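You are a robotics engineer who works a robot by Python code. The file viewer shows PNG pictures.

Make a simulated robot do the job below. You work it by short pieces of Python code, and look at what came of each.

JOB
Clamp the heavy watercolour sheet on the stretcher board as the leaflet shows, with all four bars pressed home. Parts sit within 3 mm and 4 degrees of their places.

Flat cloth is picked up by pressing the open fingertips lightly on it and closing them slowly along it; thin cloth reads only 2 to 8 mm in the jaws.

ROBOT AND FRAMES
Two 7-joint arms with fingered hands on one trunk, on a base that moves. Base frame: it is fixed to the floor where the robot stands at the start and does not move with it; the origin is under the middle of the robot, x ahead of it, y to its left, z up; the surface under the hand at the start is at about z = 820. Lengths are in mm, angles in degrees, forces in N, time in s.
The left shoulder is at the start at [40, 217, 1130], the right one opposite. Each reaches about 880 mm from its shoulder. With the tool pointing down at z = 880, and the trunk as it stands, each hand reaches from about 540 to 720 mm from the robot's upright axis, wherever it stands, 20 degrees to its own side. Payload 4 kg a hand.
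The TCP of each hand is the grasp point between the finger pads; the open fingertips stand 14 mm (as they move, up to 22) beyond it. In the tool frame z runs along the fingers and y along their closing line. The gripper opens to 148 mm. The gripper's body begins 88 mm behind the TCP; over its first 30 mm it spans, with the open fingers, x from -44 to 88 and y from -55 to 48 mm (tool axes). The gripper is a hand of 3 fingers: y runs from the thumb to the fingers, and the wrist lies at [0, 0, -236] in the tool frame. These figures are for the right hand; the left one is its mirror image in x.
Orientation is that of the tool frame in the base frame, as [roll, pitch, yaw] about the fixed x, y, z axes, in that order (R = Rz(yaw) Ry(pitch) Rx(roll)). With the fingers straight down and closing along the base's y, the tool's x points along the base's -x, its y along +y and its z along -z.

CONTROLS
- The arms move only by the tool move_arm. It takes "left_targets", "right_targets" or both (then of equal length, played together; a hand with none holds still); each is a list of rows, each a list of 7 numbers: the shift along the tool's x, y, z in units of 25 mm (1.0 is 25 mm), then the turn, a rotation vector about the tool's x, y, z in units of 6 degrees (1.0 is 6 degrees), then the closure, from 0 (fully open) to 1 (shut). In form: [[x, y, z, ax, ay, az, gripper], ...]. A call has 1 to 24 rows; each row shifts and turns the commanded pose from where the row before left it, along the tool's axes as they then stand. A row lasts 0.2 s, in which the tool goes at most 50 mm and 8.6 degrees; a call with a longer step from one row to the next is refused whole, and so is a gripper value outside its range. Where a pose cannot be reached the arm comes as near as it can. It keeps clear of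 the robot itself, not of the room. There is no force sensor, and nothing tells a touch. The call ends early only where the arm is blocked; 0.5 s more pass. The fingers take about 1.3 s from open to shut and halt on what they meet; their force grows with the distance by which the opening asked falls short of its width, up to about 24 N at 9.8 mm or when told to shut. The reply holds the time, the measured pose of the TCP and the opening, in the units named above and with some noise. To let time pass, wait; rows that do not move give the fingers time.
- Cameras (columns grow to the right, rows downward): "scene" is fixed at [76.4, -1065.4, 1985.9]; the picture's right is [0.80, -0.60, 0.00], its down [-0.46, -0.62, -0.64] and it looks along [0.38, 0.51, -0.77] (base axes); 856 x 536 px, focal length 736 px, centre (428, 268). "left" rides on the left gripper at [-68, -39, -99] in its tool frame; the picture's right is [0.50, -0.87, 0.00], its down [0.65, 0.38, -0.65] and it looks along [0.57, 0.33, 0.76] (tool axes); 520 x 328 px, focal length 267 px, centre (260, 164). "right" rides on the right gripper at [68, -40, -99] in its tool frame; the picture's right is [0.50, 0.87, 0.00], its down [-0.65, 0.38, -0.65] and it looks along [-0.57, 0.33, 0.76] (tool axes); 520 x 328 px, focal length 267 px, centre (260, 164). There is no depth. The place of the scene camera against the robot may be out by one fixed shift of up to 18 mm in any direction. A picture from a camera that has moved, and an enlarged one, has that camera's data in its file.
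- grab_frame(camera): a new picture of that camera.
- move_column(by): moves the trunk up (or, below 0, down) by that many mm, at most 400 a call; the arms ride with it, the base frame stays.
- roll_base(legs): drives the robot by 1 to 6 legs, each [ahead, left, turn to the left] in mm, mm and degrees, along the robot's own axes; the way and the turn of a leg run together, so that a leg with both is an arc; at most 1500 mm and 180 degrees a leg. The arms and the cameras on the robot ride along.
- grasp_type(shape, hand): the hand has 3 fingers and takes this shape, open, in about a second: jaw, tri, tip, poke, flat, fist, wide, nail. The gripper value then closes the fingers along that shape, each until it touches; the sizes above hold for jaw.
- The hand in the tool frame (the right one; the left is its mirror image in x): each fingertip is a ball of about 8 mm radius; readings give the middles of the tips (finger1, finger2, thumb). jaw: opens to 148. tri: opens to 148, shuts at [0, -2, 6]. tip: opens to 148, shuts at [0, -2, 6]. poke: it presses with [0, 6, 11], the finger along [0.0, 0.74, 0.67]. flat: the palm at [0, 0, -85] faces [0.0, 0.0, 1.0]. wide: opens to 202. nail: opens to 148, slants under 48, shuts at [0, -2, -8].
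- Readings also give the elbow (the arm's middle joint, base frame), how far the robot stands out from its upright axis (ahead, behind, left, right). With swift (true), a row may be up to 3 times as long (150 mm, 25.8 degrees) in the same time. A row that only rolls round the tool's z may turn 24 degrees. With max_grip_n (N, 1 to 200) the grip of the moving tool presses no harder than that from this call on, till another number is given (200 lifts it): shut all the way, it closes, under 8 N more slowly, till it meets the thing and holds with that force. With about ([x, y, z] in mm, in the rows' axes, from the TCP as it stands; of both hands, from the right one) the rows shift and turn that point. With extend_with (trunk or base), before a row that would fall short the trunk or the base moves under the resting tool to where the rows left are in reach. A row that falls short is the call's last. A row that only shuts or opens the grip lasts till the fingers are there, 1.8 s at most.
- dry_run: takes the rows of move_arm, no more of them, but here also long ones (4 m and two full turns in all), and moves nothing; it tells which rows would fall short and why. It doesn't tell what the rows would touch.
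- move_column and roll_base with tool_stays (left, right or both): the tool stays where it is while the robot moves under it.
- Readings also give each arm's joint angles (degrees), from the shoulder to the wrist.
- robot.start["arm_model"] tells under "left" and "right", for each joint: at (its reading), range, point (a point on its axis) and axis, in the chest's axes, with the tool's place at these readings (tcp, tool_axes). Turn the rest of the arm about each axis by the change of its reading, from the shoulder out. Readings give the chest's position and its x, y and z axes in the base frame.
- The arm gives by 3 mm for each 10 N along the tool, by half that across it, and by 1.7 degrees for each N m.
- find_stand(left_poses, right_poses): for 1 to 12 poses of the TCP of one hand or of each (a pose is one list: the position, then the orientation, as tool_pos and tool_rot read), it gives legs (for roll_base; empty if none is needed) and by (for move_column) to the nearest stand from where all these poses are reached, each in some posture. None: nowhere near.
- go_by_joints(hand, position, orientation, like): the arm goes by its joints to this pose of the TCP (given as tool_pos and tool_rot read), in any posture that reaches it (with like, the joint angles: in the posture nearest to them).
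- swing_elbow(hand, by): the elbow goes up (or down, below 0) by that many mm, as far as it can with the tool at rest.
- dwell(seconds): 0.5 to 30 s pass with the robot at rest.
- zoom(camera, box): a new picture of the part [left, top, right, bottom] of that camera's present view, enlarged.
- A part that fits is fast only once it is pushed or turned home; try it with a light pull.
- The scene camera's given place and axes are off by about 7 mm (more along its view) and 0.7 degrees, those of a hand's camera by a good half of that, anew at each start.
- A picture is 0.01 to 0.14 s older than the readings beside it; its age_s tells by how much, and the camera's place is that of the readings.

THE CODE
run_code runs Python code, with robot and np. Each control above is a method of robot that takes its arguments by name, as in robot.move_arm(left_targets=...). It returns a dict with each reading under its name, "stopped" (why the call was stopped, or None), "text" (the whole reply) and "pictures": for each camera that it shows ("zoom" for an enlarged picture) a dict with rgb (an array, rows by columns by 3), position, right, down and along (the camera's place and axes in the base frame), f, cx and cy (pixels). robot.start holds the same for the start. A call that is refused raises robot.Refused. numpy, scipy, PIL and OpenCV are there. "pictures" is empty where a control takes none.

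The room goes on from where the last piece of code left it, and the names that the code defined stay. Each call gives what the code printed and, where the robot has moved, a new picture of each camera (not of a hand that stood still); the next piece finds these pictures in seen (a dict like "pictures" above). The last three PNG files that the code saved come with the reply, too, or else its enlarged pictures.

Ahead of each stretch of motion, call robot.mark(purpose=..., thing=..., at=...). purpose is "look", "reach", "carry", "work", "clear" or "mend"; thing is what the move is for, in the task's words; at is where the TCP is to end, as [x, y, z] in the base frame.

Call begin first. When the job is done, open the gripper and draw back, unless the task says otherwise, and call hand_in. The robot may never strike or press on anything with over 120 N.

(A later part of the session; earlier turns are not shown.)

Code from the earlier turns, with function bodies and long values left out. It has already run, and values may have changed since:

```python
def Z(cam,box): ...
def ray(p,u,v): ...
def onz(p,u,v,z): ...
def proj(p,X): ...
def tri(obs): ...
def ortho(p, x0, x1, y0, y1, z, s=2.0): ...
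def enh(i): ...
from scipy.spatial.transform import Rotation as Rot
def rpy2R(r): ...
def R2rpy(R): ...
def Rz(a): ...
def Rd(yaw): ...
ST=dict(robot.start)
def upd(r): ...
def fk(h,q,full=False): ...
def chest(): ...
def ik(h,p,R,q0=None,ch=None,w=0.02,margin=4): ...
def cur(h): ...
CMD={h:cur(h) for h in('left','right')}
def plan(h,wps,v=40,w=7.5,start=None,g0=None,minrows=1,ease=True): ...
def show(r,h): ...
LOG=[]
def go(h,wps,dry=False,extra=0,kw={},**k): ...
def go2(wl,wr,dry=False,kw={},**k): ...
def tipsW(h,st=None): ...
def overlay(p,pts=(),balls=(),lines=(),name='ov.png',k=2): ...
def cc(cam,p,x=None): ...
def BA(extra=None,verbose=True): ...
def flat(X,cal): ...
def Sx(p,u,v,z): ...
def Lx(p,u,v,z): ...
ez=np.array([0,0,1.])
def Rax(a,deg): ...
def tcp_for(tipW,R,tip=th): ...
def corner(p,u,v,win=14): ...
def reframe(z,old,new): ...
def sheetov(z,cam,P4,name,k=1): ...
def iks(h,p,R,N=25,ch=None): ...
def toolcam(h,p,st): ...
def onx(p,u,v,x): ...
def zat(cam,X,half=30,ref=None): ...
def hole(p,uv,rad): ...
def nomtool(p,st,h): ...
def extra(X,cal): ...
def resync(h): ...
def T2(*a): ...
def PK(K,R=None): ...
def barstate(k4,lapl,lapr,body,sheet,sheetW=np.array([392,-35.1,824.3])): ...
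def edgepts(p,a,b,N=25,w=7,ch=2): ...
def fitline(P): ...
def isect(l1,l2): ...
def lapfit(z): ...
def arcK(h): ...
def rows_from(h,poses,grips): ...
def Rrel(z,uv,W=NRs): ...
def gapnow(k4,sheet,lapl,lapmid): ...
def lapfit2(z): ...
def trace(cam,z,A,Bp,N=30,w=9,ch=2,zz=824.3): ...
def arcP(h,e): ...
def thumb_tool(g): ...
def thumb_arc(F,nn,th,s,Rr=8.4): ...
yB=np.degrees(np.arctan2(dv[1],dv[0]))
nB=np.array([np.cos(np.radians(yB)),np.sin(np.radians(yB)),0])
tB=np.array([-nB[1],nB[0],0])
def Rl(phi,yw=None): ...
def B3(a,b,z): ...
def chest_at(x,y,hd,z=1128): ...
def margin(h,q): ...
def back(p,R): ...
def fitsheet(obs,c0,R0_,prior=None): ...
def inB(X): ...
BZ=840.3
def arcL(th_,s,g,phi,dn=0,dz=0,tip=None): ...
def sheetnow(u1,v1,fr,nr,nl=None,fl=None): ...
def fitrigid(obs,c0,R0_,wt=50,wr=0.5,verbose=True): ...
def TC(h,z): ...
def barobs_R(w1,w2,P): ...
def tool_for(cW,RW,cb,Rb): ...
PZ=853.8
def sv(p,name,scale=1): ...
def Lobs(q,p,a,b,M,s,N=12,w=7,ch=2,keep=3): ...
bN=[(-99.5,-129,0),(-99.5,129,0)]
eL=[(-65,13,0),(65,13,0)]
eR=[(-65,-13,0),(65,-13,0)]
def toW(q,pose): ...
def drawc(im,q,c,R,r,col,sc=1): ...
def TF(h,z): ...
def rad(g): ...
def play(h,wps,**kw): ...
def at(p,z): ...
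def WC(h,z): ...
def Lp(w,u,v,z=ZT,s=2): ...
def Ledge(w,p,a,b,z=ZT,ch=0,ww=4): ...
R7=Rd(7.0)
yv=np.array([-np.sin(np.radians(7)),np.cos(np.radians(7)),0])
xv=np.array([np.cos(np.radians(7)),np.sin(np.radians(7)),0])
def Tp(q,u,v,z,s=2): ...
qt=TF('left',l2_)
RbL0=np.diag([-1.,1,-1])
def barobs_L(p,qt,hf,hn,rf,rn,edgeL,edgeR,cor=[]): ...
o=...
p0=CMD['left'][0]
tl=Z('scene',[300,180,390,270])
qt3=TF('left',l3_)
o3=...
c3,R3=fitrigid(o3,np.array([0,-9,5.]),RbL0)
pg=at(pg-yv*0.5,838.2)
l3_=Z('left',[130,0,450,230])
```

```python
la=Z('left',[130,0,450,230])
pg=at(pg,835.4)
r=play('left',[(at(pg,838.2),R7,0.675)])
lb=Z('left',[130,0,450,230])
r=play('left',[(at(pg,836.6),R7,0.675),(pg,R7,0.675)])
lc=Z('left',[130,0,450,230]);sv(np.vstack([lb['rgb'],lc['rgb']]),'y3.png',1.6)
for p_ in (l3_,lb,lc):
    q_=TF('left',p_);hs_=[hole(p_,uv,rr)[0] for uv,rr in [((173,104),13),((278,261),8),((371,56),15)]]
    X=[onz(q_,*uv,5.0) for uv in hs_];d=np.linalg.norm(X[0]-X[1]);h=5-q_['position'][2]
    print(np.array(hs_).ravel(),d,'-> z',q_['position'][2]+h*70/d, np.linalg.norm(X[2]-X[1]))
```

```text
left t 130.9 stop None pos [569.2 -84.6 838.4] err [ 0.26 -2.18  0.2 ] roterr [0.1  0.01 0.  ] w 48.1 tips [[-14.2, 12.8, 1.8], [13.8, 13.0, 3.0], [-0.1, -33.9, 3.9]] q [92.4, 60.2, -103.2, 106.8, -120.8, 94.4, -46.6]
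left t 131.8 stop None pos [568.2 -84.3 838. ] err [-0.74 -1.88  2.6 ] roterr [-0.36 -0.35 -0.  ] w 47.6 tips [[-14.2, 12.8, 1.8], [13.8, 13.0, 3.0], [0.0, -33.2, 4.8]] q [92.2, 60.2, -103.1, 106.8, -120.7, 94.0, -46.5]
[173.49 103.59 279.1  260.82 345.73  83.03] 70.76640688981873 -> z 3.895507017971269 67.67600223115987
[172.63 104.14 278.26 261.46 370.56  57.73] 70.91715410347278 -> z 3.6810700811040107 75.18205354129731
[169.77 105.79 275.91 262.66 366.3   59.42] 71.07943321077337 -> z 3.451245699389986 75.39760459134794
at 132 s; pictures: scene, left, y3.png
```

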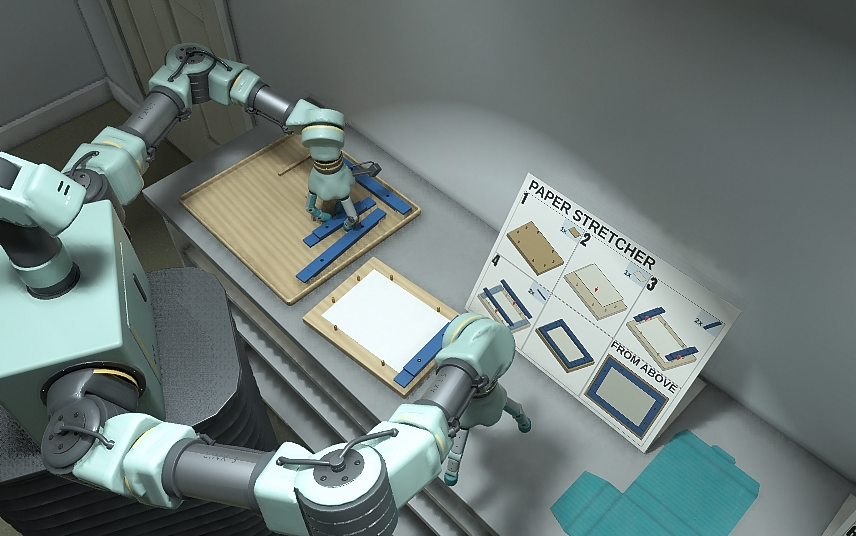

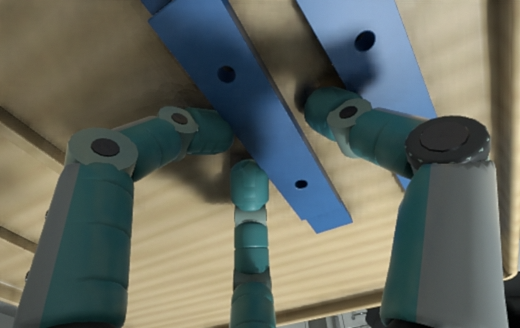

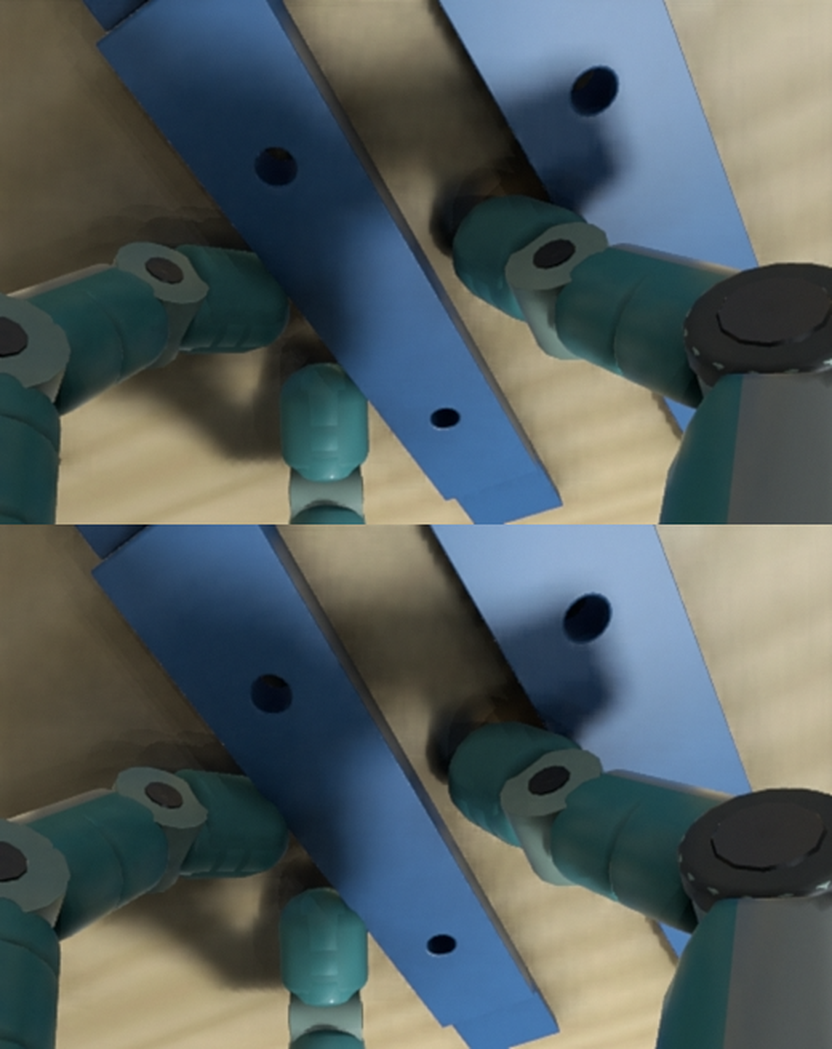

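```python
q_=TF('left',lb)
for nm,pts in [('l1 left',[(440,0),(500,110),(548,197)]),('s2 right',[(266,0),(545,450)]),('s2 left',[(97,44),(445,499)])]:
    print(nm,[onz(q_,u/1.6,v/1.6,3.7) for u,v in pts])
i0=[i for i,(st,_) in enumerate(LOG) if abs(st['right_width']-34)<4 and st['right_tool_pos'][2]<845]
for i in range(len(LOG)):
    st=LOG[i][0]
    if st['right_tool_pos'][2]<846: print(i,st['time'],st['right_tool_pos'],st['right_width'],st['right_fingertips'])
```

```text
l1 left [array([-43.91, -43.09,   3.7 ]), array([-25.27, -45.03,   3.7 ]), array([ -7.15, -46.99,   3.7 ])]
s2 right [array([-56.41, -21.59,   3.7 ]), array([ 56.96, -25.45,   3.7 ])]
s2 left [array([-64.44,   3.57,   3.7 ]), array([62.79,  4.05,  3.7 ])]
7 24.1 [516.5, -50.0, 839.6] 48.7 [[26.6, 16.2, 5.8], [-27.5, 15.7, 4.9], [-0.3, -31.6, 6.1]]
8 32.5 [531.4, -42.7, 843.3] 34.1 [[23.5, 12.7, 5.9], [-16.5, 7.8, 3.8], [0.1, -22.5, 4.8]]
9 35.1 [541.6, -29.5, 843.5] 33.8 [[23.5, 12.7, 5.9], [-15.7, 7.3, 3.9], [0.6, -20.9, 4.2]]
10 37.3 [505.0, -47.9, 843.6] 30.4 [[23.5, 12.7, 5.9], [-15.7, 8.6, 4.9], [0.0, -21.3, 4.1]]
11 39.4 [504.0, -43.2, 843.0] 31.3 [[23.9, 14.2, 5.6], [-17.3, 7.8, 5.2], [-0.1, -22.4, 5.3]]
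12 42.5 [453.6, -50.1, 842.5] 32.3 [[23.9, 14.2, 5.6], [-18.0, 8.3, 5.4], [-0.3, -23.1, 4.9]]
13 44.0 [457.8, -49.0, 842.3] 32.3 [[23.9, 14.2, 5.6], [-17.8, 8.0, 4.4], [-0.3, -22.3, 4.7]]
14 45.2 [458.5, -47.3, 844.1] 31.7 [[24.6, 14.1, 7.6], [-18.6, 9.2, 5.2], [0.3, -23.1, 6.3]]
15 50.6 [454.1, -56.5, 845.9] 30.5 [[21.6, 12.2, 6.2], [-19.3, 11.2, 6.5], [0.3, -23.1, 6.3]]
18 56.1 [472.1, -69.3, 840.5] 48.0 [[26.6, 16.6, 6.1], [-26.8, 16.1, 6.0], [-0.6, -31.7, 6.0]]
19 57.9 [472.4, -68.3, 839.8] 34.5 [[11.6, 10.7, 3.6], [-15.2, 10.8, 3.0], [0.3, -25.5, 4.7]]
20 59.5 [466.1, -69.6, 839.7] 35.6 [[13.5, 11.1, 3.4], [-14.4, 11.1, 3.5], [-0.3, -26.9, 5.2]]
21 60.4 [465.8, -65.2, 838.7] 35.7 [[13.5, 11.1, 3.4], [-15.2, 10.3, 4.0], [-0.2, -25.7, 4.1]]
22 61.9 [466.7, -63.2, 838.9] 35.7 [[13.5, 11.1, 3.4], [-14.7, 10.9, 3.3], [-0.6, -26.7, 5.1]]
24 68.9 [467.3, -67.9, 839.7] 33.7 [[18.5, 12.8, 5.0], [-18.8, 12.4, 5.2], [0.5, -26.8, 6.3]]
25 70.5 [466.3, -62.7, 841.1] 33.5 [[18.5, 12.8, 5.0], [-18.9, 13.9, 5.0], [-0.6, -25.5, 6.5]]
26 71.4 [467.3, -61.4, 839.9] 32.9 [[19.1, 13.8, 5.8], [-20.1, 14.5, 5.2], [-0.6, -25.5, 6.5]]
27 72.1 [467.6, -59.3, 840.0] 33.7 [[19.5, 13.5, 5.7], [-20.1, 14.5, 5.2], [-0.6, -25.5, 6.5]]
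at 132 s; pictures: none, as the robot has not moved
```

```python
pg=at(pg+yv*0.5,839.3)
r=play('left',[(at(pg+yv*1,839),R7,0.675),(at(pg+yv*2.5,841.5),R7,0.64),(at(pg+yv*2.5,841),R7,0.64),(at(pg+yv*0.5,839.8),R7,0.68),(pg,R7,0.70)])
r=play('left',[(pg,R7,0.73)])
lb=Z('left',[130,0,450,230]);sv(lb,'y3.png',2)
```

```text
left t 133.8 stop None pos [569.1 -83.9 841.5] err [ 0.23 -1.98  2.2 ] roterr [ 0.21 -0.07  0.  ] w 45.1 tips [[-27.5, 14.9, 6.2], [27.5, 16.2, 5.8], [-0.8, -30.3, 6.0]] q [92.6, 60.2, -103.2, 106.9, -120.8, 94.7, -46.7]
left t 135.7 stop None pos [569.3 -83.5 841.2] err [ 0.43 -1.58  1.9 ] roterr [ 0.21 -0.07  0.  ] w 39.0 tips [[-24.4, 13.9, 5.0], [24.3, 13.8, 5.7], [0.1, -25.9, 6.0]] q [92.6, 60.3, -103.2, 106.8, -120.7, 94.6, -46.9]
at 136 s; pictures: scene, left, y3.png
```

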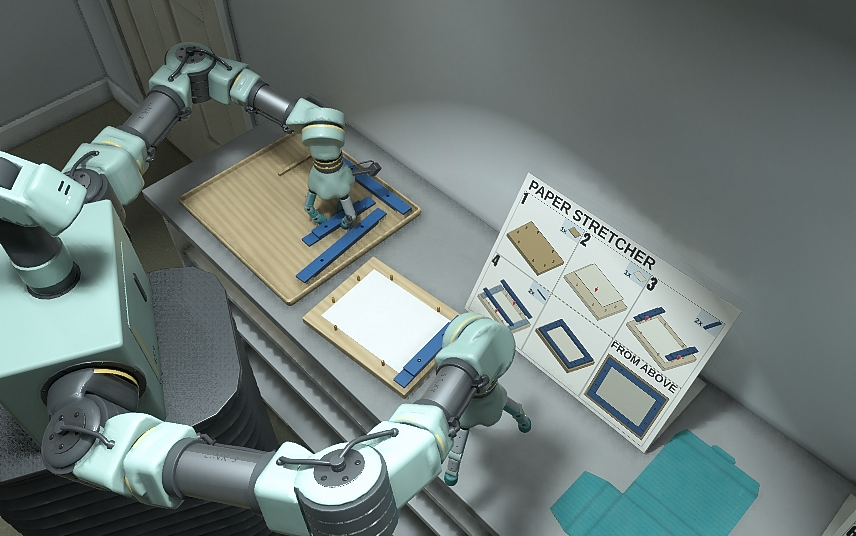

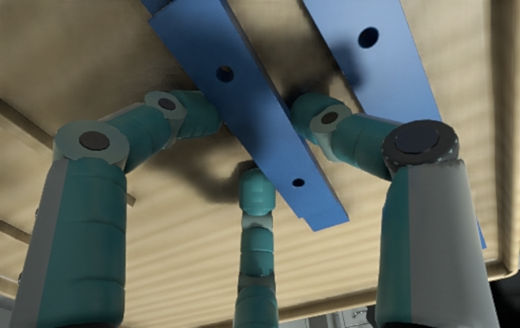

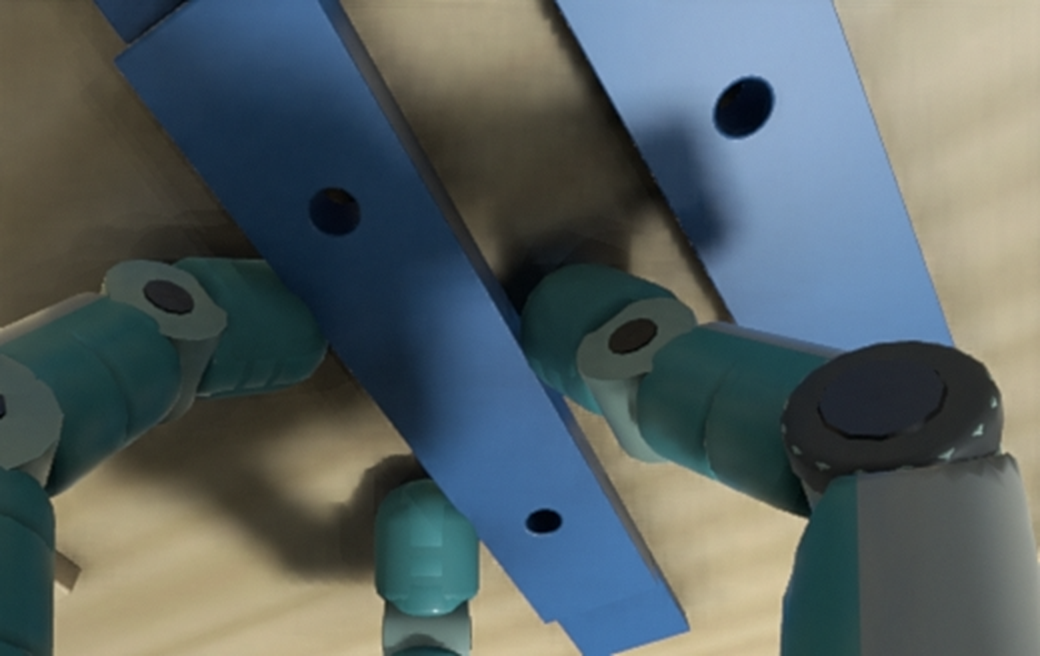

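```python
def hz(p_,uvs=((168,105),(272,260)),L=70):
    q_=TF('left',p_);hs_=[hole(p_,uv,rr)[0] for uv,rr in zip(uvs,(13,8))]
    X=[onz(q_,*uv,5.0) for uv in hs_];d=np.linalg.norm(X[0]-X[1]);h=5-q_['position'][2];z=q_['position'][2]+h*L/d
    X=[onz(q_,*uv,z) for uv in hs_];print('holes px',np.array(hs_).ravel(),'z',round(z,2),X)
hz(lb)
r=play('left',[(pg,R7,0.76)])
lb=Z('left',[130,0,450,230]);sv(lb,'y3.png',2);hz(lb)
```

```text
holes px [167.24 105.7  272.04 260.76] z 5.33 [array([-35.4 ,  -6.84,   5.33]), array([34.6 , -6.28,  5.33])]
left t 136.8 stop None pos [569.7 -81.9 839.2] err [ 0.83  0.02 -0.1 ] roterr [ 0.21 -0.07  0.  ] w 36.6 tips [[-17.7, 12.3, 4.5], [19.2, 13.4, 4.0], [-0.2, -25.7, 4.4]] q [92.6, 60.3, -103.2, 106.8, -120.8, 94.6, -46.8]
holes px [167.49 106.36 272.51 261.8 ] z 4.72 [array([-35.39,  -7.  ,   4.72]), array([34.6 , -6.41,  4.72])]
at 137 s; pictures: scene, y3.png
```

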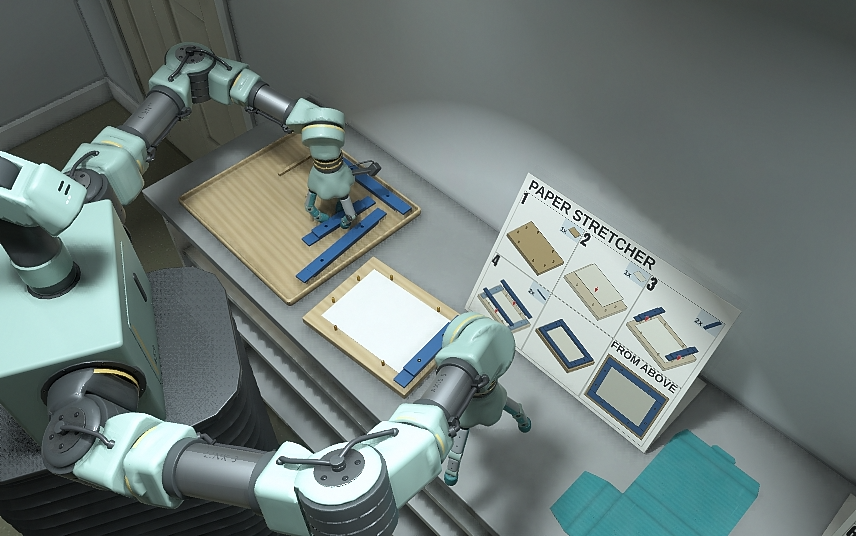

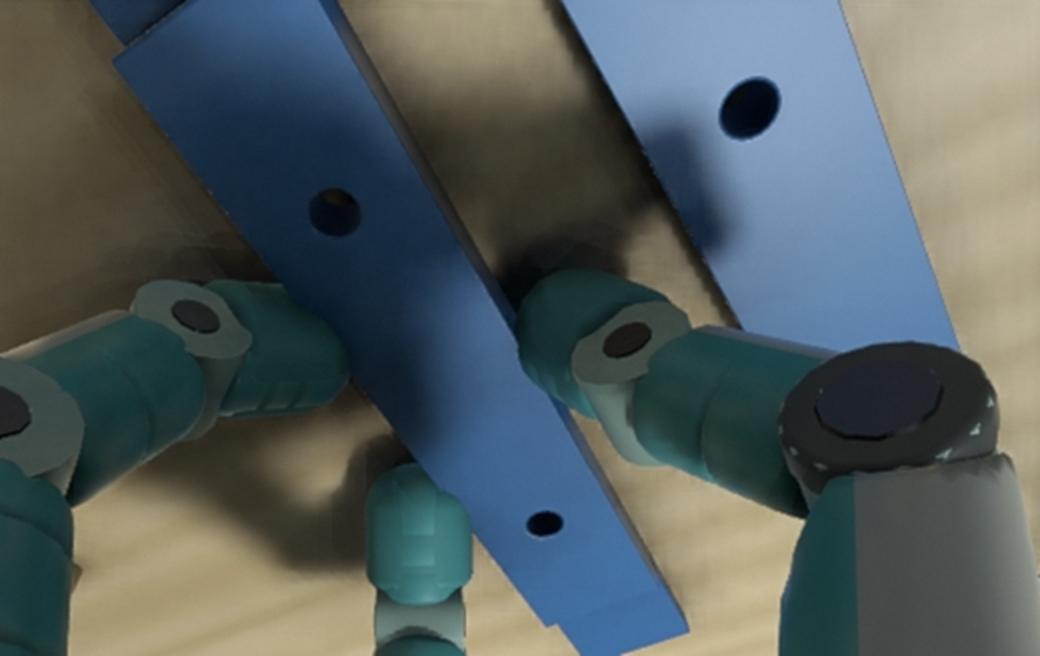

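```python
robot.mark(purpose='carry',thing='second short bar',at=[float(x) for x in B3(0,138,884)])
r=play('left',[(pg+ez*2.5,R7,None),(pg+ez*8,R7,None),(pg+ez*17,R7,None),(pg+ez*26,R7,None)])
lb=Z('left',[130,0,450,230]);sv(lb,'y3.png',2);hz(lb)
```

```text
left t 138.2 stop None pos [569.1 -83.6 865.8] err [ 0.23 -1.68  0.5 ] roterr [ 0.21 -0.07  0.  ] w 35.5 tips [[-18.4, 12.4, 5.0], [19.9, 13.9, 5.1], [0.0, -25.9, 6.1]] q [95.9, 60.7, -102.8, 107.4, -119.9, 98.2, -48.5]
holes px [166.24 106.17 272.12 261.48] z 4.74 [array([-35.6 ,  -6.72,   4.74]), array([34.4 , -6.34,  4.74])]
at 138 s; pictures: scene, left, y3.png
```

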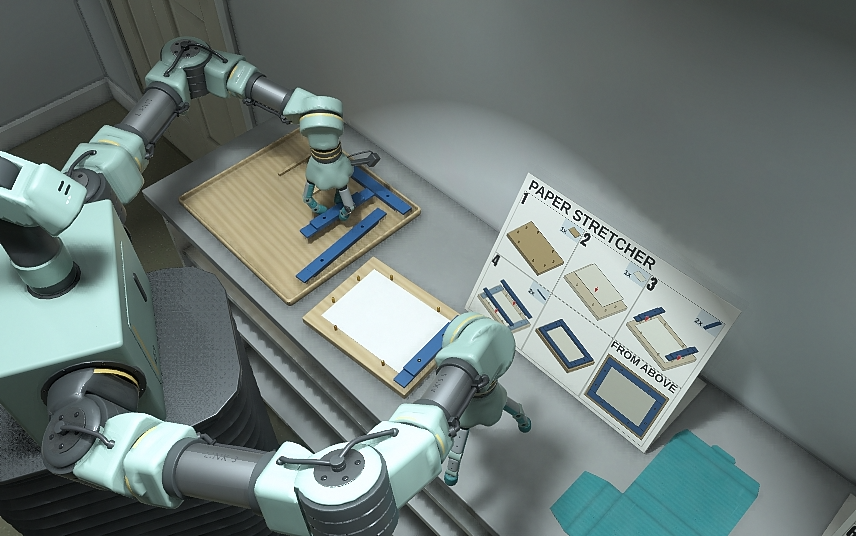

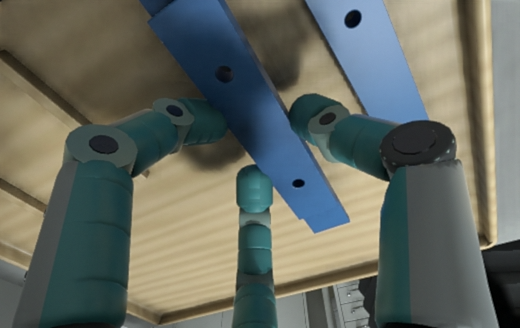

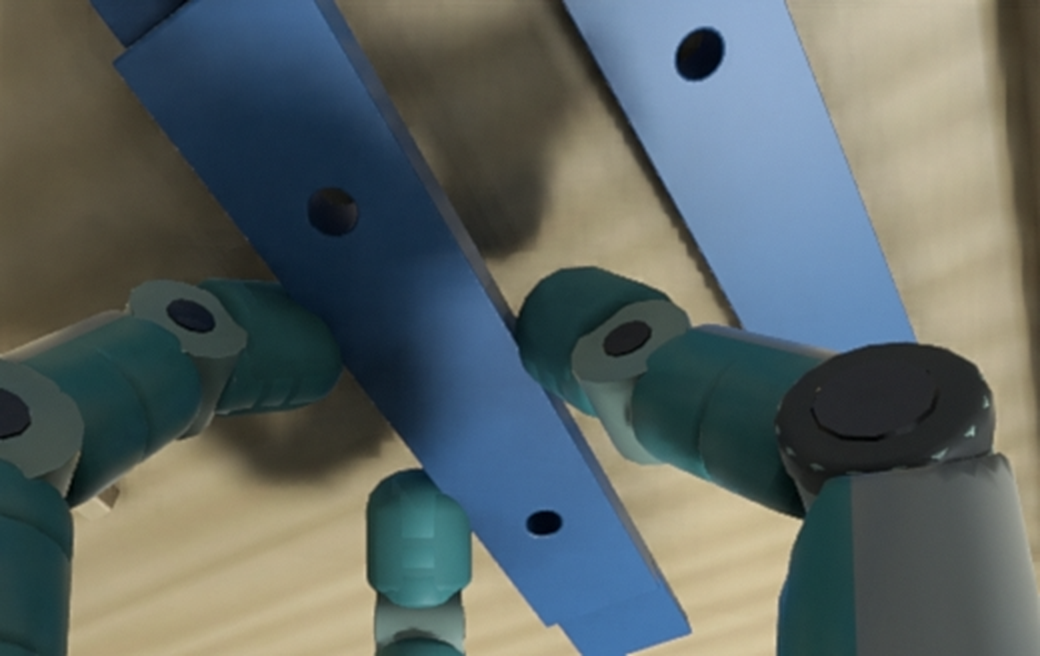

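```python
cbL=np.array([-0.6,-6.53,4.74]);RbL=Rot.from_rotvec(np.radians([0,0,0.31])).as_matrix()@RbL0
pH,RH=tool_for(B3(1,108.5+22,879),Rz(yB),cbL,RbL);print(pH,Rot.from_matrix(RH).as_euler('xyz',degrees=True))
p0=CMD['left'][0]
wps=[(at(p0*0.85+pH*0.15,884),None,None),(at(p0*0.2+pH*0.8,889),RH,None),(pH,RH,None)]
r=go('left',wps,v=26,dry=True)
```

```text
[ 470.17 -240.23  883.74] [ 180.      0.   -166.44]
10 every row is in reach
left fingertips at the last pose, as now bent (base frame): [[486.0, -225.0, 878.0], [447.0, -233.0, 878.0], [476.0, -267.0, 877.0]]
at 138 s; pictures: scene
```

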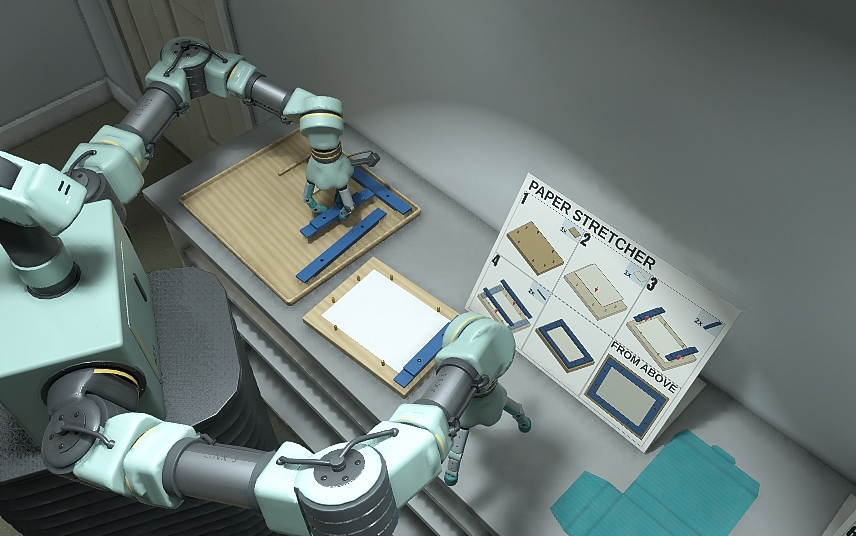

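```python
robot.mark(purpose='carry',thing='second short bar',at=[float(x) for x in pH])
r=go('left',wps,v=26)
m0=Z('left',[190,0,330,90]);m1=Z('left',[240,130,420,245]);m2=Z('left',[400,50,520,160]);ms=Z('scene',[295,235,415,345])
sv(np.vstack([m0['rgb'],m1['rgb']]),'y2.png',1.5);sv(m2,'y3.png',1.5);sv(ms,'y4.png',1.3)
```

```text
left t 140.9 stop None pos [ 469.8 -243.2  883.3] err [-0.37 -2.97 -0.44] roterr [ 0.12 -0.07 -0.06] w 36.1 tips [[-21.6, 13.4, 4.6], [21.9, 14.5, 4.2], [0.0, -25.9, 6.1]] q [92.8, 40.2, -95.2, 121.4, -122.7, 104.0, -10.1]
at 141 s; pictures: scene, left, y2.png, y3.png, y4.png
```

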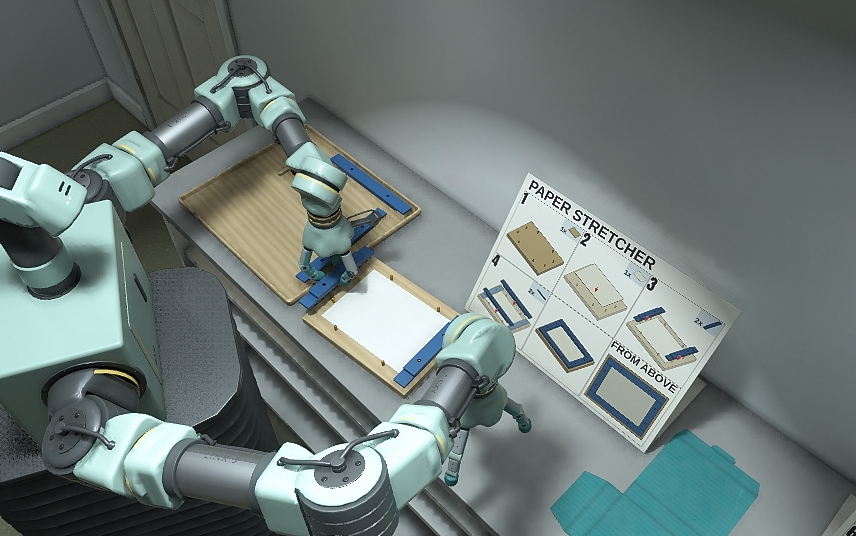

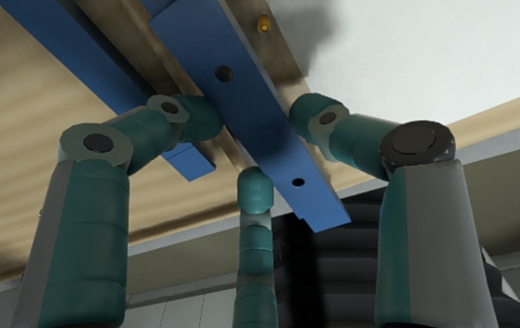

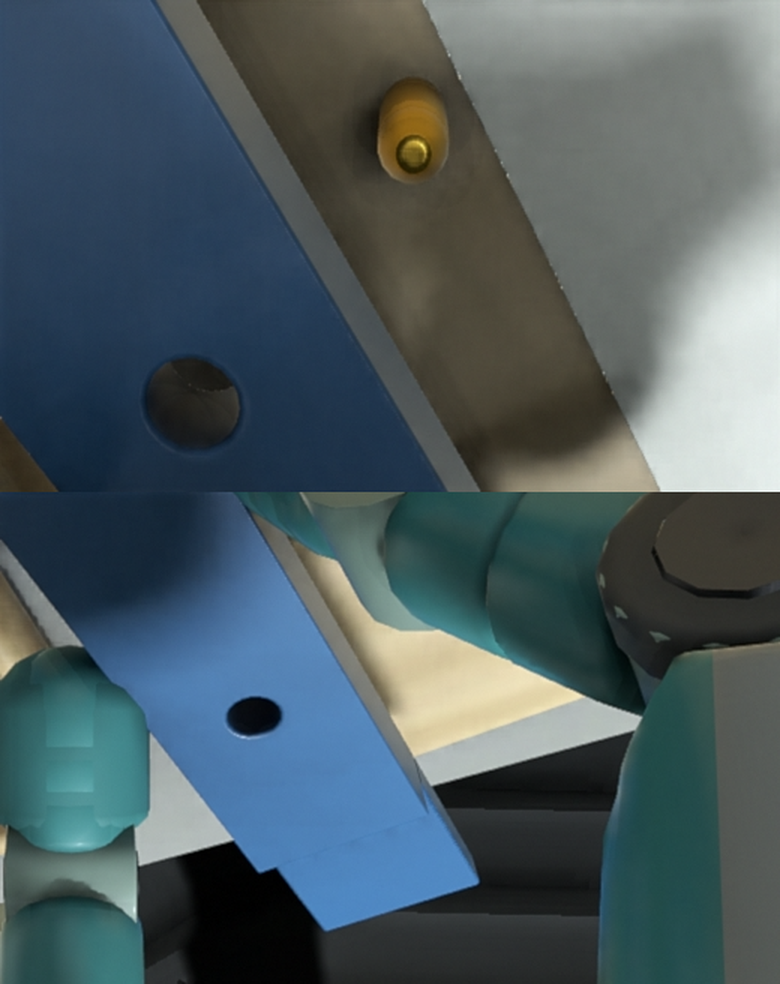

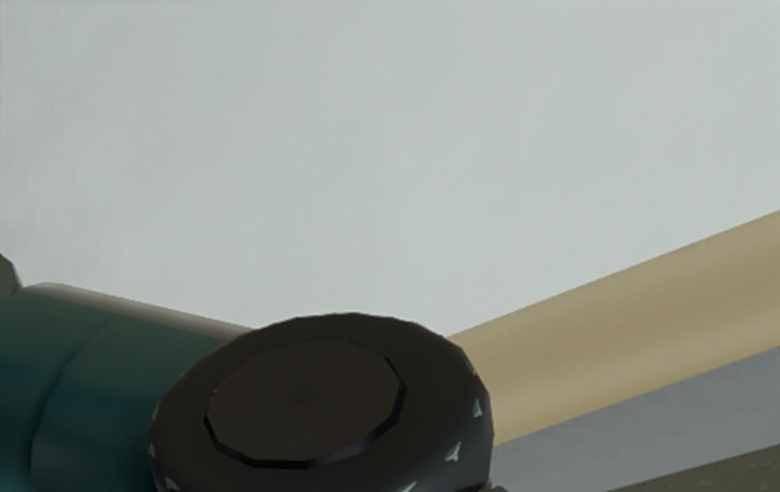

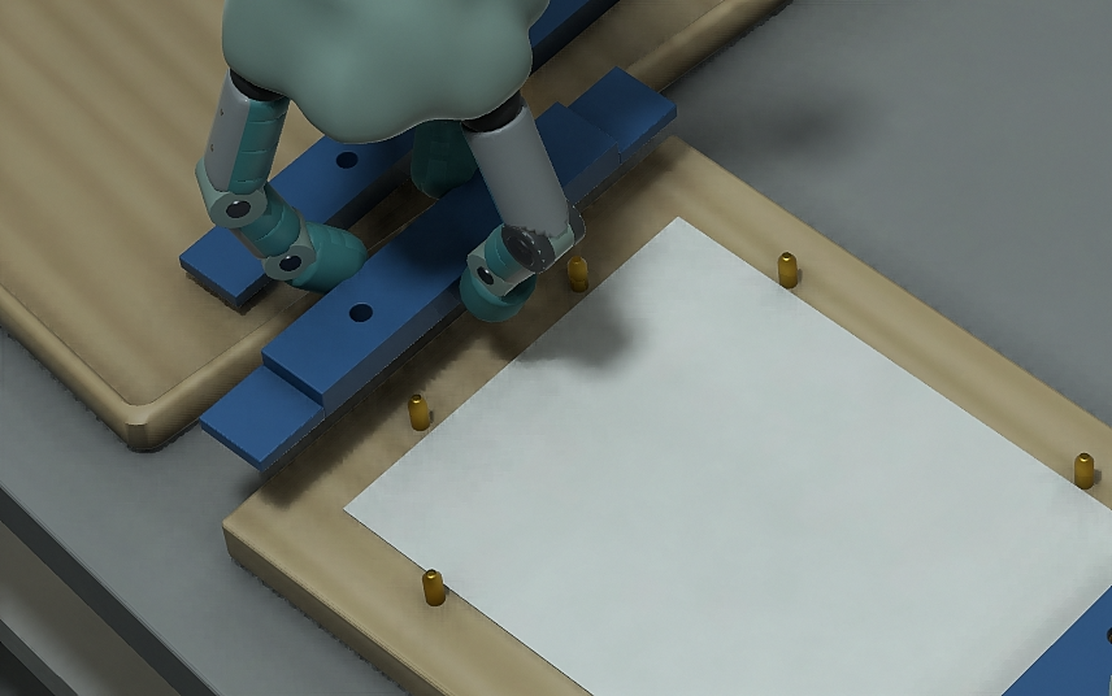

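```python
qa,qb,qc=[TF('left',x) for x in (m0,m1,m2)]
ob=[(qa,hole(m0,(128,269),32)[0],(35,0,0),0.15),(qb,hole(m1,(169,150),16)[0],(-35,0,0),0.2),(qb,(258/1.5,(872-492)/1.5),(-65,13,0),0.3),(qb,(326/1.5,(931-492)/1.5),(-91,13,-6),0.4),(qb,(479/1.5,(883-492)/1.5),(-91,-13,-6),0.4),(qb,(427/1.5,(814-492)/1.5),(-65,-13,0),0.4)]
ob+=Lobs(qa,m0,(106,6),(292,322),eR,0.3,w=4)+Lobs(qb,m1,(166,20),(280,207),eR,0.3,w=3,keep=2)+Lobs(qb,m1,(105,165),(168,248),eL,0.3,w=3,keep=2)+Lobs(qa,m0,(4,283),(35,324),eL,0.3,w=4,keep=1)+Lobs(qa,m0,(135,6),(316,322),[(-65,-13,-12),(65,-13,-12)],0.3,w=4)
cb_,Rb_=fitrigid(ob,cbL,RbL);print(cb_,np.degrees(Rot.from_matrix(Rb_@RbL0.T).as_rotvec()))
pC,RC=CMD['left']
shL=[(76.2,104.3,1.0),(-71.9,104.5,1.0)];shN=[(-72.4,-105.4,1.0),(-71.9,104.5,1.0)]
oB=[(qa,(413.5/1.5,154/1.5),(35,108.5,13.5),0.15)]+Lobs(qa,m0,(287,8),(436,320),shL,0.4)+Lobs(qc,m2,(310,222),(512,143),shN,0.5)+Lobs(qc,m2,(340,293),(512,234),bN,0.7)+Lobs(qb,m1,(285,174),(380,140),bN,0.7)
wa=[(toW(o_[0],(pC,RC)),)+tuple(o_[1:]) for o_ in oB]
for q,uv,M,s in wa:
    M=np.array(M,float);z=BZ+(M[2] if M.ndim==1 else M[0,2]);print(inB(onz(q,*uv,z)).round(1),M[...,:2].round(1).tolist())
for s_ in (35,-35): print('hole',inB(pC+RC@(cb_+Rb_@np.array([s_,0,0]))))
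print('scene pins',[inB(Sx(ms,u/1.3,v/1.3,PZ)) for u,v in [(417,397),(576,259),(432,573),(787,255)]])
qs=cc('scene',ms)
os_=[(qs,np.array(uv)/1.3,M,0.4) for uv,M in [((361,313),(-35,0,0)),((201,421),(-91,13,-6)),((260,463),(-91,-13,-6)),((262,352),(-65,13,0)),((321,393),(-65,-13,0)),((616,67),(91,13,-6)),((677,105),(91,-13,-6)),((556,102),(65,13,0))]]
for q,uv,M,s in os_: print(M,inB(onz(q,*uv,879+M[2])))
```

```text
res [-0.2  0.6 -1.1 -0.8  0.8  0.6 -0.9 -0.   0.1 -0.1  0.9  0.7  0.6  0.1 -0.5  0.5  0.2 -0.2  0.4 -0.   0.2  0.2  0.2] sd [0.29 0.18 0.59] [0.69 0.36 0.12]
[ 0.21 -5.67  7.39] [ 0.07  1.17 -0.26]
[ 37.  111.7 853.8] [35.0, 108.5]
[ 43.  106.9 841.3] [[76.2, 104.3], [-71.9, 104.5]]
[ 21.6 106.9 841.3] [[76.2, 104.3], [-71.9, 104.5]]
[ -4.6 106.8 841.3] [[76.2, 104.3], [-71.9, 104.5]]
[-69.1  41.4 841.3] [[-72.4, -105.4], [-71.9, 104.5]]
[-69.1  23.3 841.3] [[-72.4, -105.4], [-71.9, 104.5]]
[-69.1   6.5 841.3] [[-72.4, -105.4], [-71.9, 104.5]]
[-95.2  36.8 840.3] [[-99.5, -129.0], [-99.5, 129.0]]
[-95.1  20.2 840.3] [[-99.5, -129.0], [-99.5, 129.0]]
[-95.    4.7 840.3] [[-99.5, -129.0], [-99.5, 129.0]]
[-94.5 120.1 840.3] [[-99.5, -129.0], [-99.5, 129.0]]
[-94.6 107.1 840.3] [[-99.5, -129.0], [-99.5, 129.0]]
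[-94.6  94.6 840.3] [[-99.5, -129.0], [-99.5, 129.0]]
hole [ 35.18 131.7  875.63]
hole [-34.8  131.01 877.06]
scene pins [array([-34.47, 109.31, 853.8 ]), array([ 35.39, 109.58, 853.8 ]), array([-77.67,  60.16, 853.8 ]), array([ 78.74,  60.73, 853.8 ])]
(-35, 0, 0) [-34.8  129.08 879.  ]
(-91, 13, -6) [-91.15 140.13 873.  ]
(-91, -13, -6) [-90.63 115.65 873.  ]
(-65, 13, 0) [-64.26 141.08 879.  ]
(-65, -13, 0) [-63.68 116.67 879.  ]
(91, 13, -6) [ 89.49 141.83 873.  ]
(91, -13, -6) [ 90.31 116.42 873.  ]
(65, 13, 0) [ 63.33 142.26 879.  ]
at 141 s; pictures: none, as the robot has not moved
```

```python
p2=pC+0.8*nB-19.4*tB-ez*11.5
robot.mark(purpose='carry',thing='second short bar onto the left pins',at=[float(x) for x in p2])
r=go('left',[(pC+0.6*nB-15*tB-ez*4,RC,None),(p2,RC,None)],v=7)
n4=Z('left',[200,56,250,92]);sv(n4,'y2.png',2);ms=Z('scene',[295,235,415,345]);sv(ms,'y4.png',1.3)
n1=Z('left',[240,130,420,245]);sv(n1,'y3.png',1.5)
```

```text
left t 143.6 stop None pos [ 476.2 -260.3  871.1] err [ 0.81 -1.37 -1.14] roterr [-0.12 -0.34 -0.16] w 35.9 tips [[-20.9, 14.0, 7.0], [22.0, 14.1, 5.1], [0.0, -25.9, 6.1]] q [91.4, 37.5, -95.5, 118.5, -123.9, 102.8, -9.5]
at 144 s; pictures: scene, left, y2.png, y4.png, y3.png
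```

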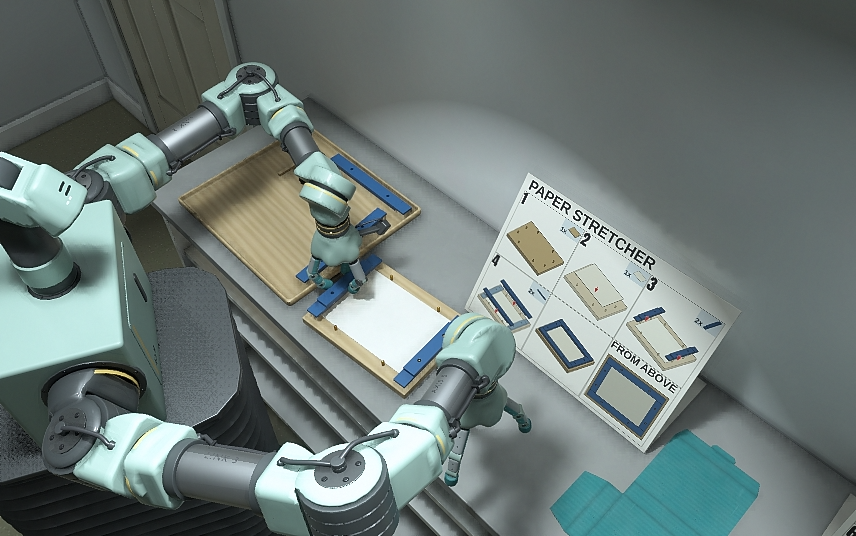

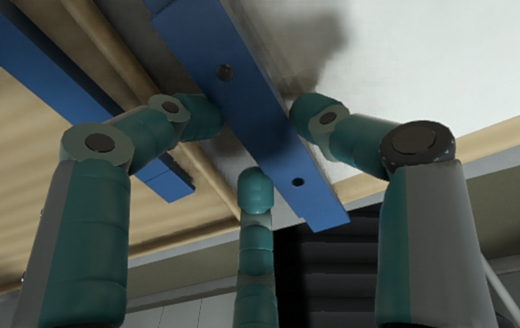

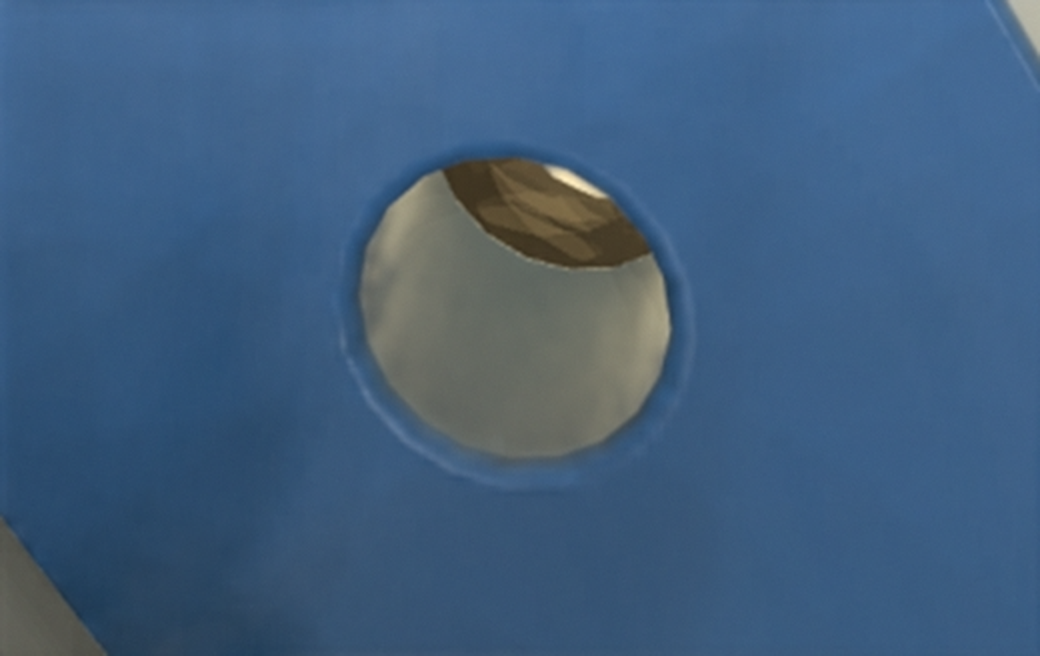

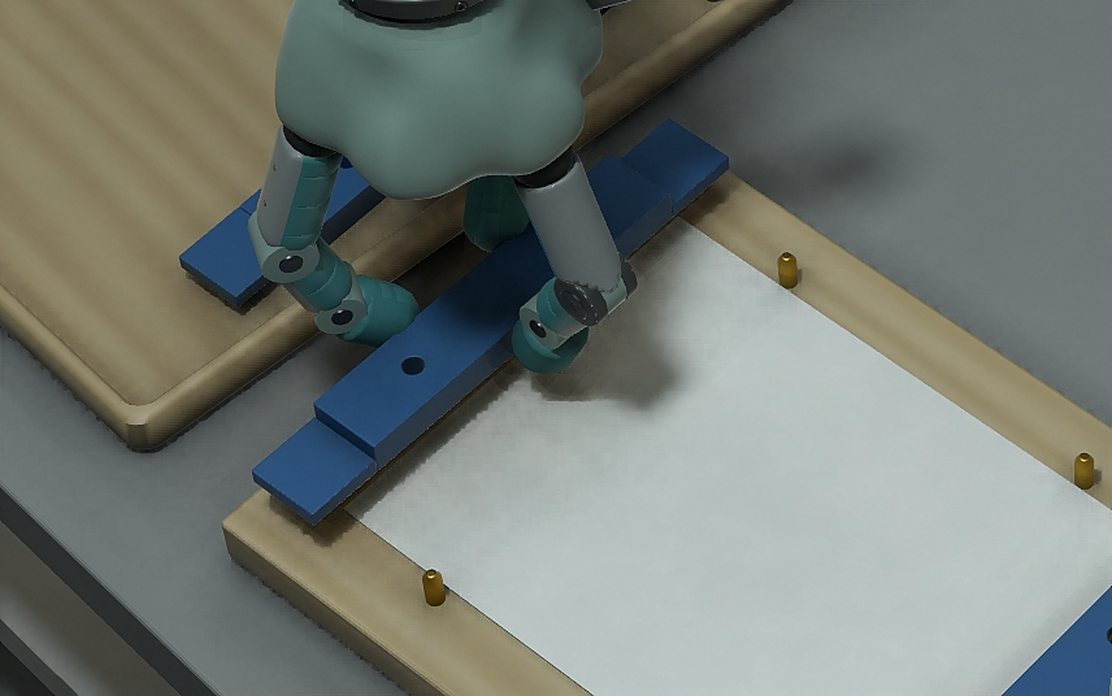

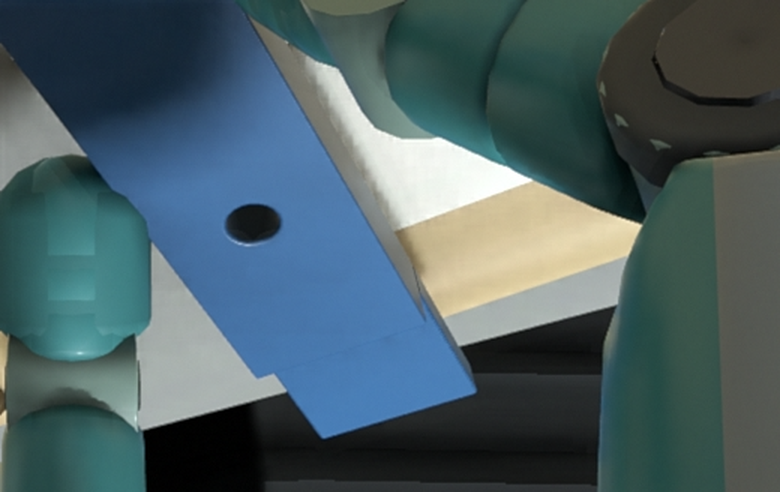

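```python
pN,RN=CMD['left']
pa=pN-0.55*nB-0.5*tB-ez*1.0;pb=pa-ez*6
r=go('left',[(pa,RN,None),(pb,RN,None)],v=2.5,ease=False)
n4=Z('left',[200,56,250,92]);n5=Z('left',[276,168,320,196]);sv(np.hstack([n4['rgb'],n5['rgb']]),'y2.png');ms=Z('scene',[295,235,415,345]);sv(ms,'y4.png',1.3)
lb=Z('left',[130,0,450,230]);hz(lb)
```

```text
left t 144.5 stop None pos [ 474.6 -260.8  865.7] err [-0.37 -1.26  0.46] roterr [-0.12 -0.34 -0.16] w 35.9 tips [[-20.9, 14.0, 7.0], [22.0, 14.1, 5.1], [0.0, -25.9, 6.1]] q [90.6, 37.4, -95.8, 118.6, -124.5, 102.3, -9.0]
holes px [166.77 104.4  271.55 259.72] z 5.67 [array([-35.67,  -6.83,   5.67]), array([34.32, -6.24,  5.67])]
at 145 s; pictures: scene, left, y2.png, y4.png
```

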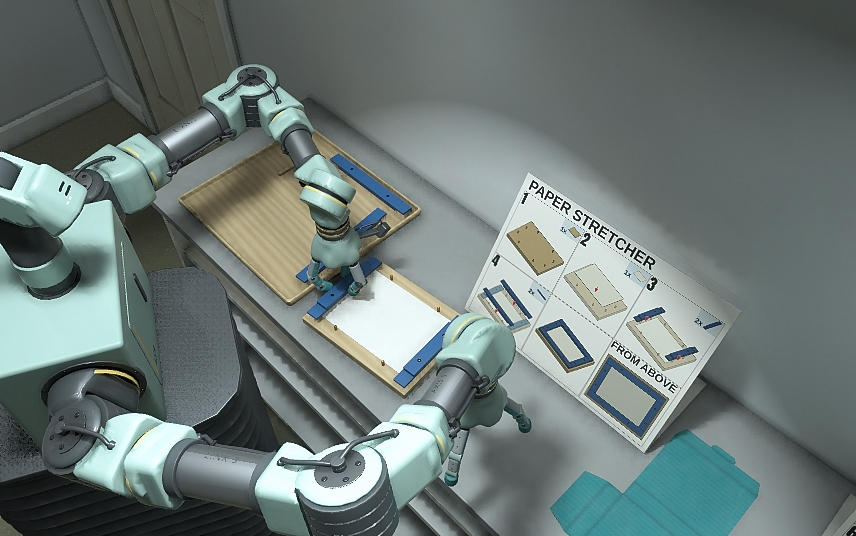

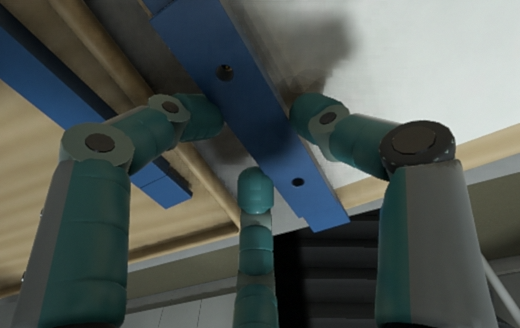

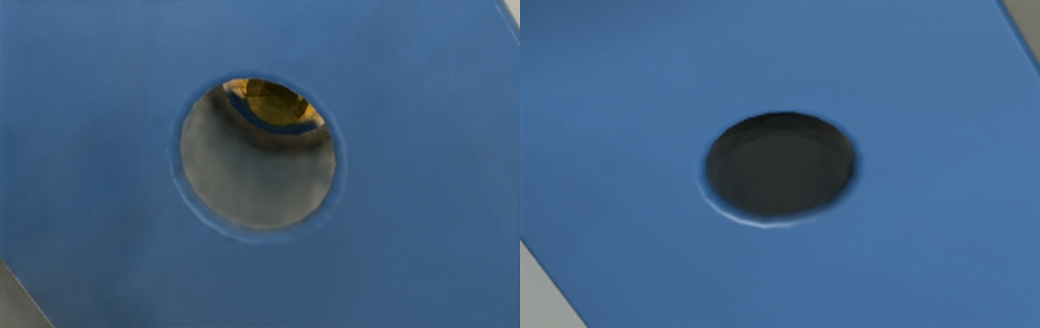

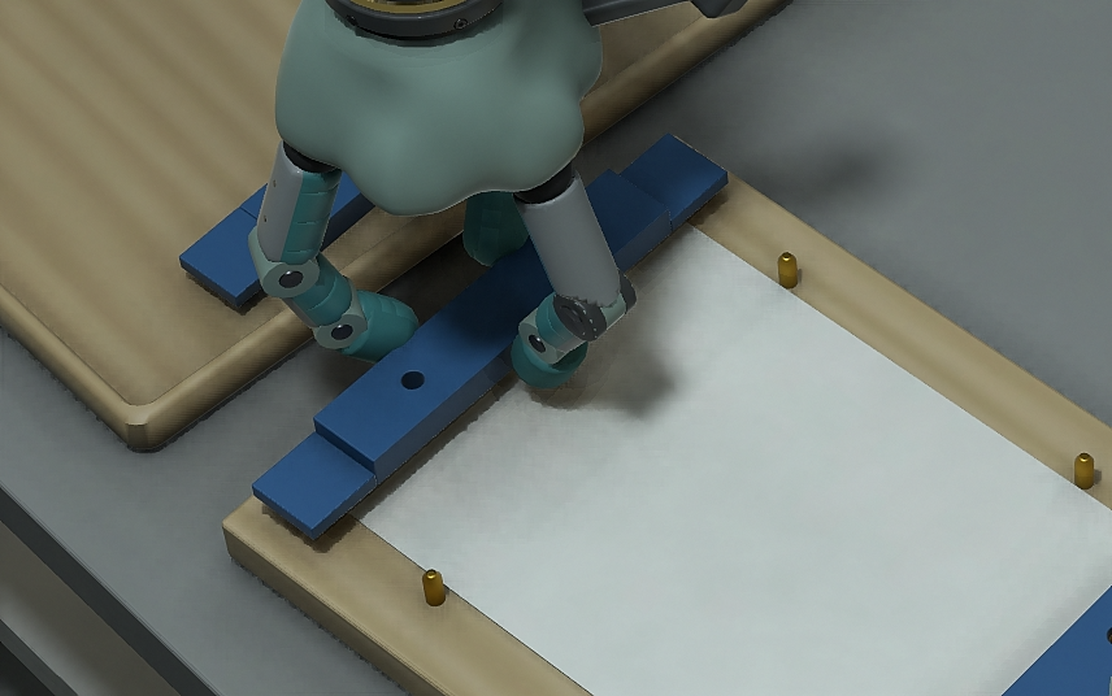

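```python
pN,RN=CMD['left'];pb=pN-ez*6.4
robot.mark(purpose='work',thing='push second short bar down its pins',at=[float(x) for x in pb])
r=go('left',[(pb,RN,None)],v=2.2,ease=False)
n4=Z('left',[200,56,250,92]);n5=Z('left',[276,168,320,196]);sv(np.hstack([n4['rgb'],n5['rgb']]),'y2.png');ms=Z('scene',[295,235,415,345]);sv(ms,'y4.png',1.3)
```

```text
left t 145.5 stop None pos [ 474.6 -260.9  858.1] err [-0.37 -1.36 -0.74] roterr [-0.03 -0.32 -0.16] w 35.9 tips [[-20.9, 14.0, 7.0], [22.0, 14.1, 5.1], [0.0, -25.9, 6.1]] q [89.9, 37.3, -96.2, 118.4, -125.2, 101.8, -8.8]
at 145 s; pictures: scene, left, y2.png, y4.png
```

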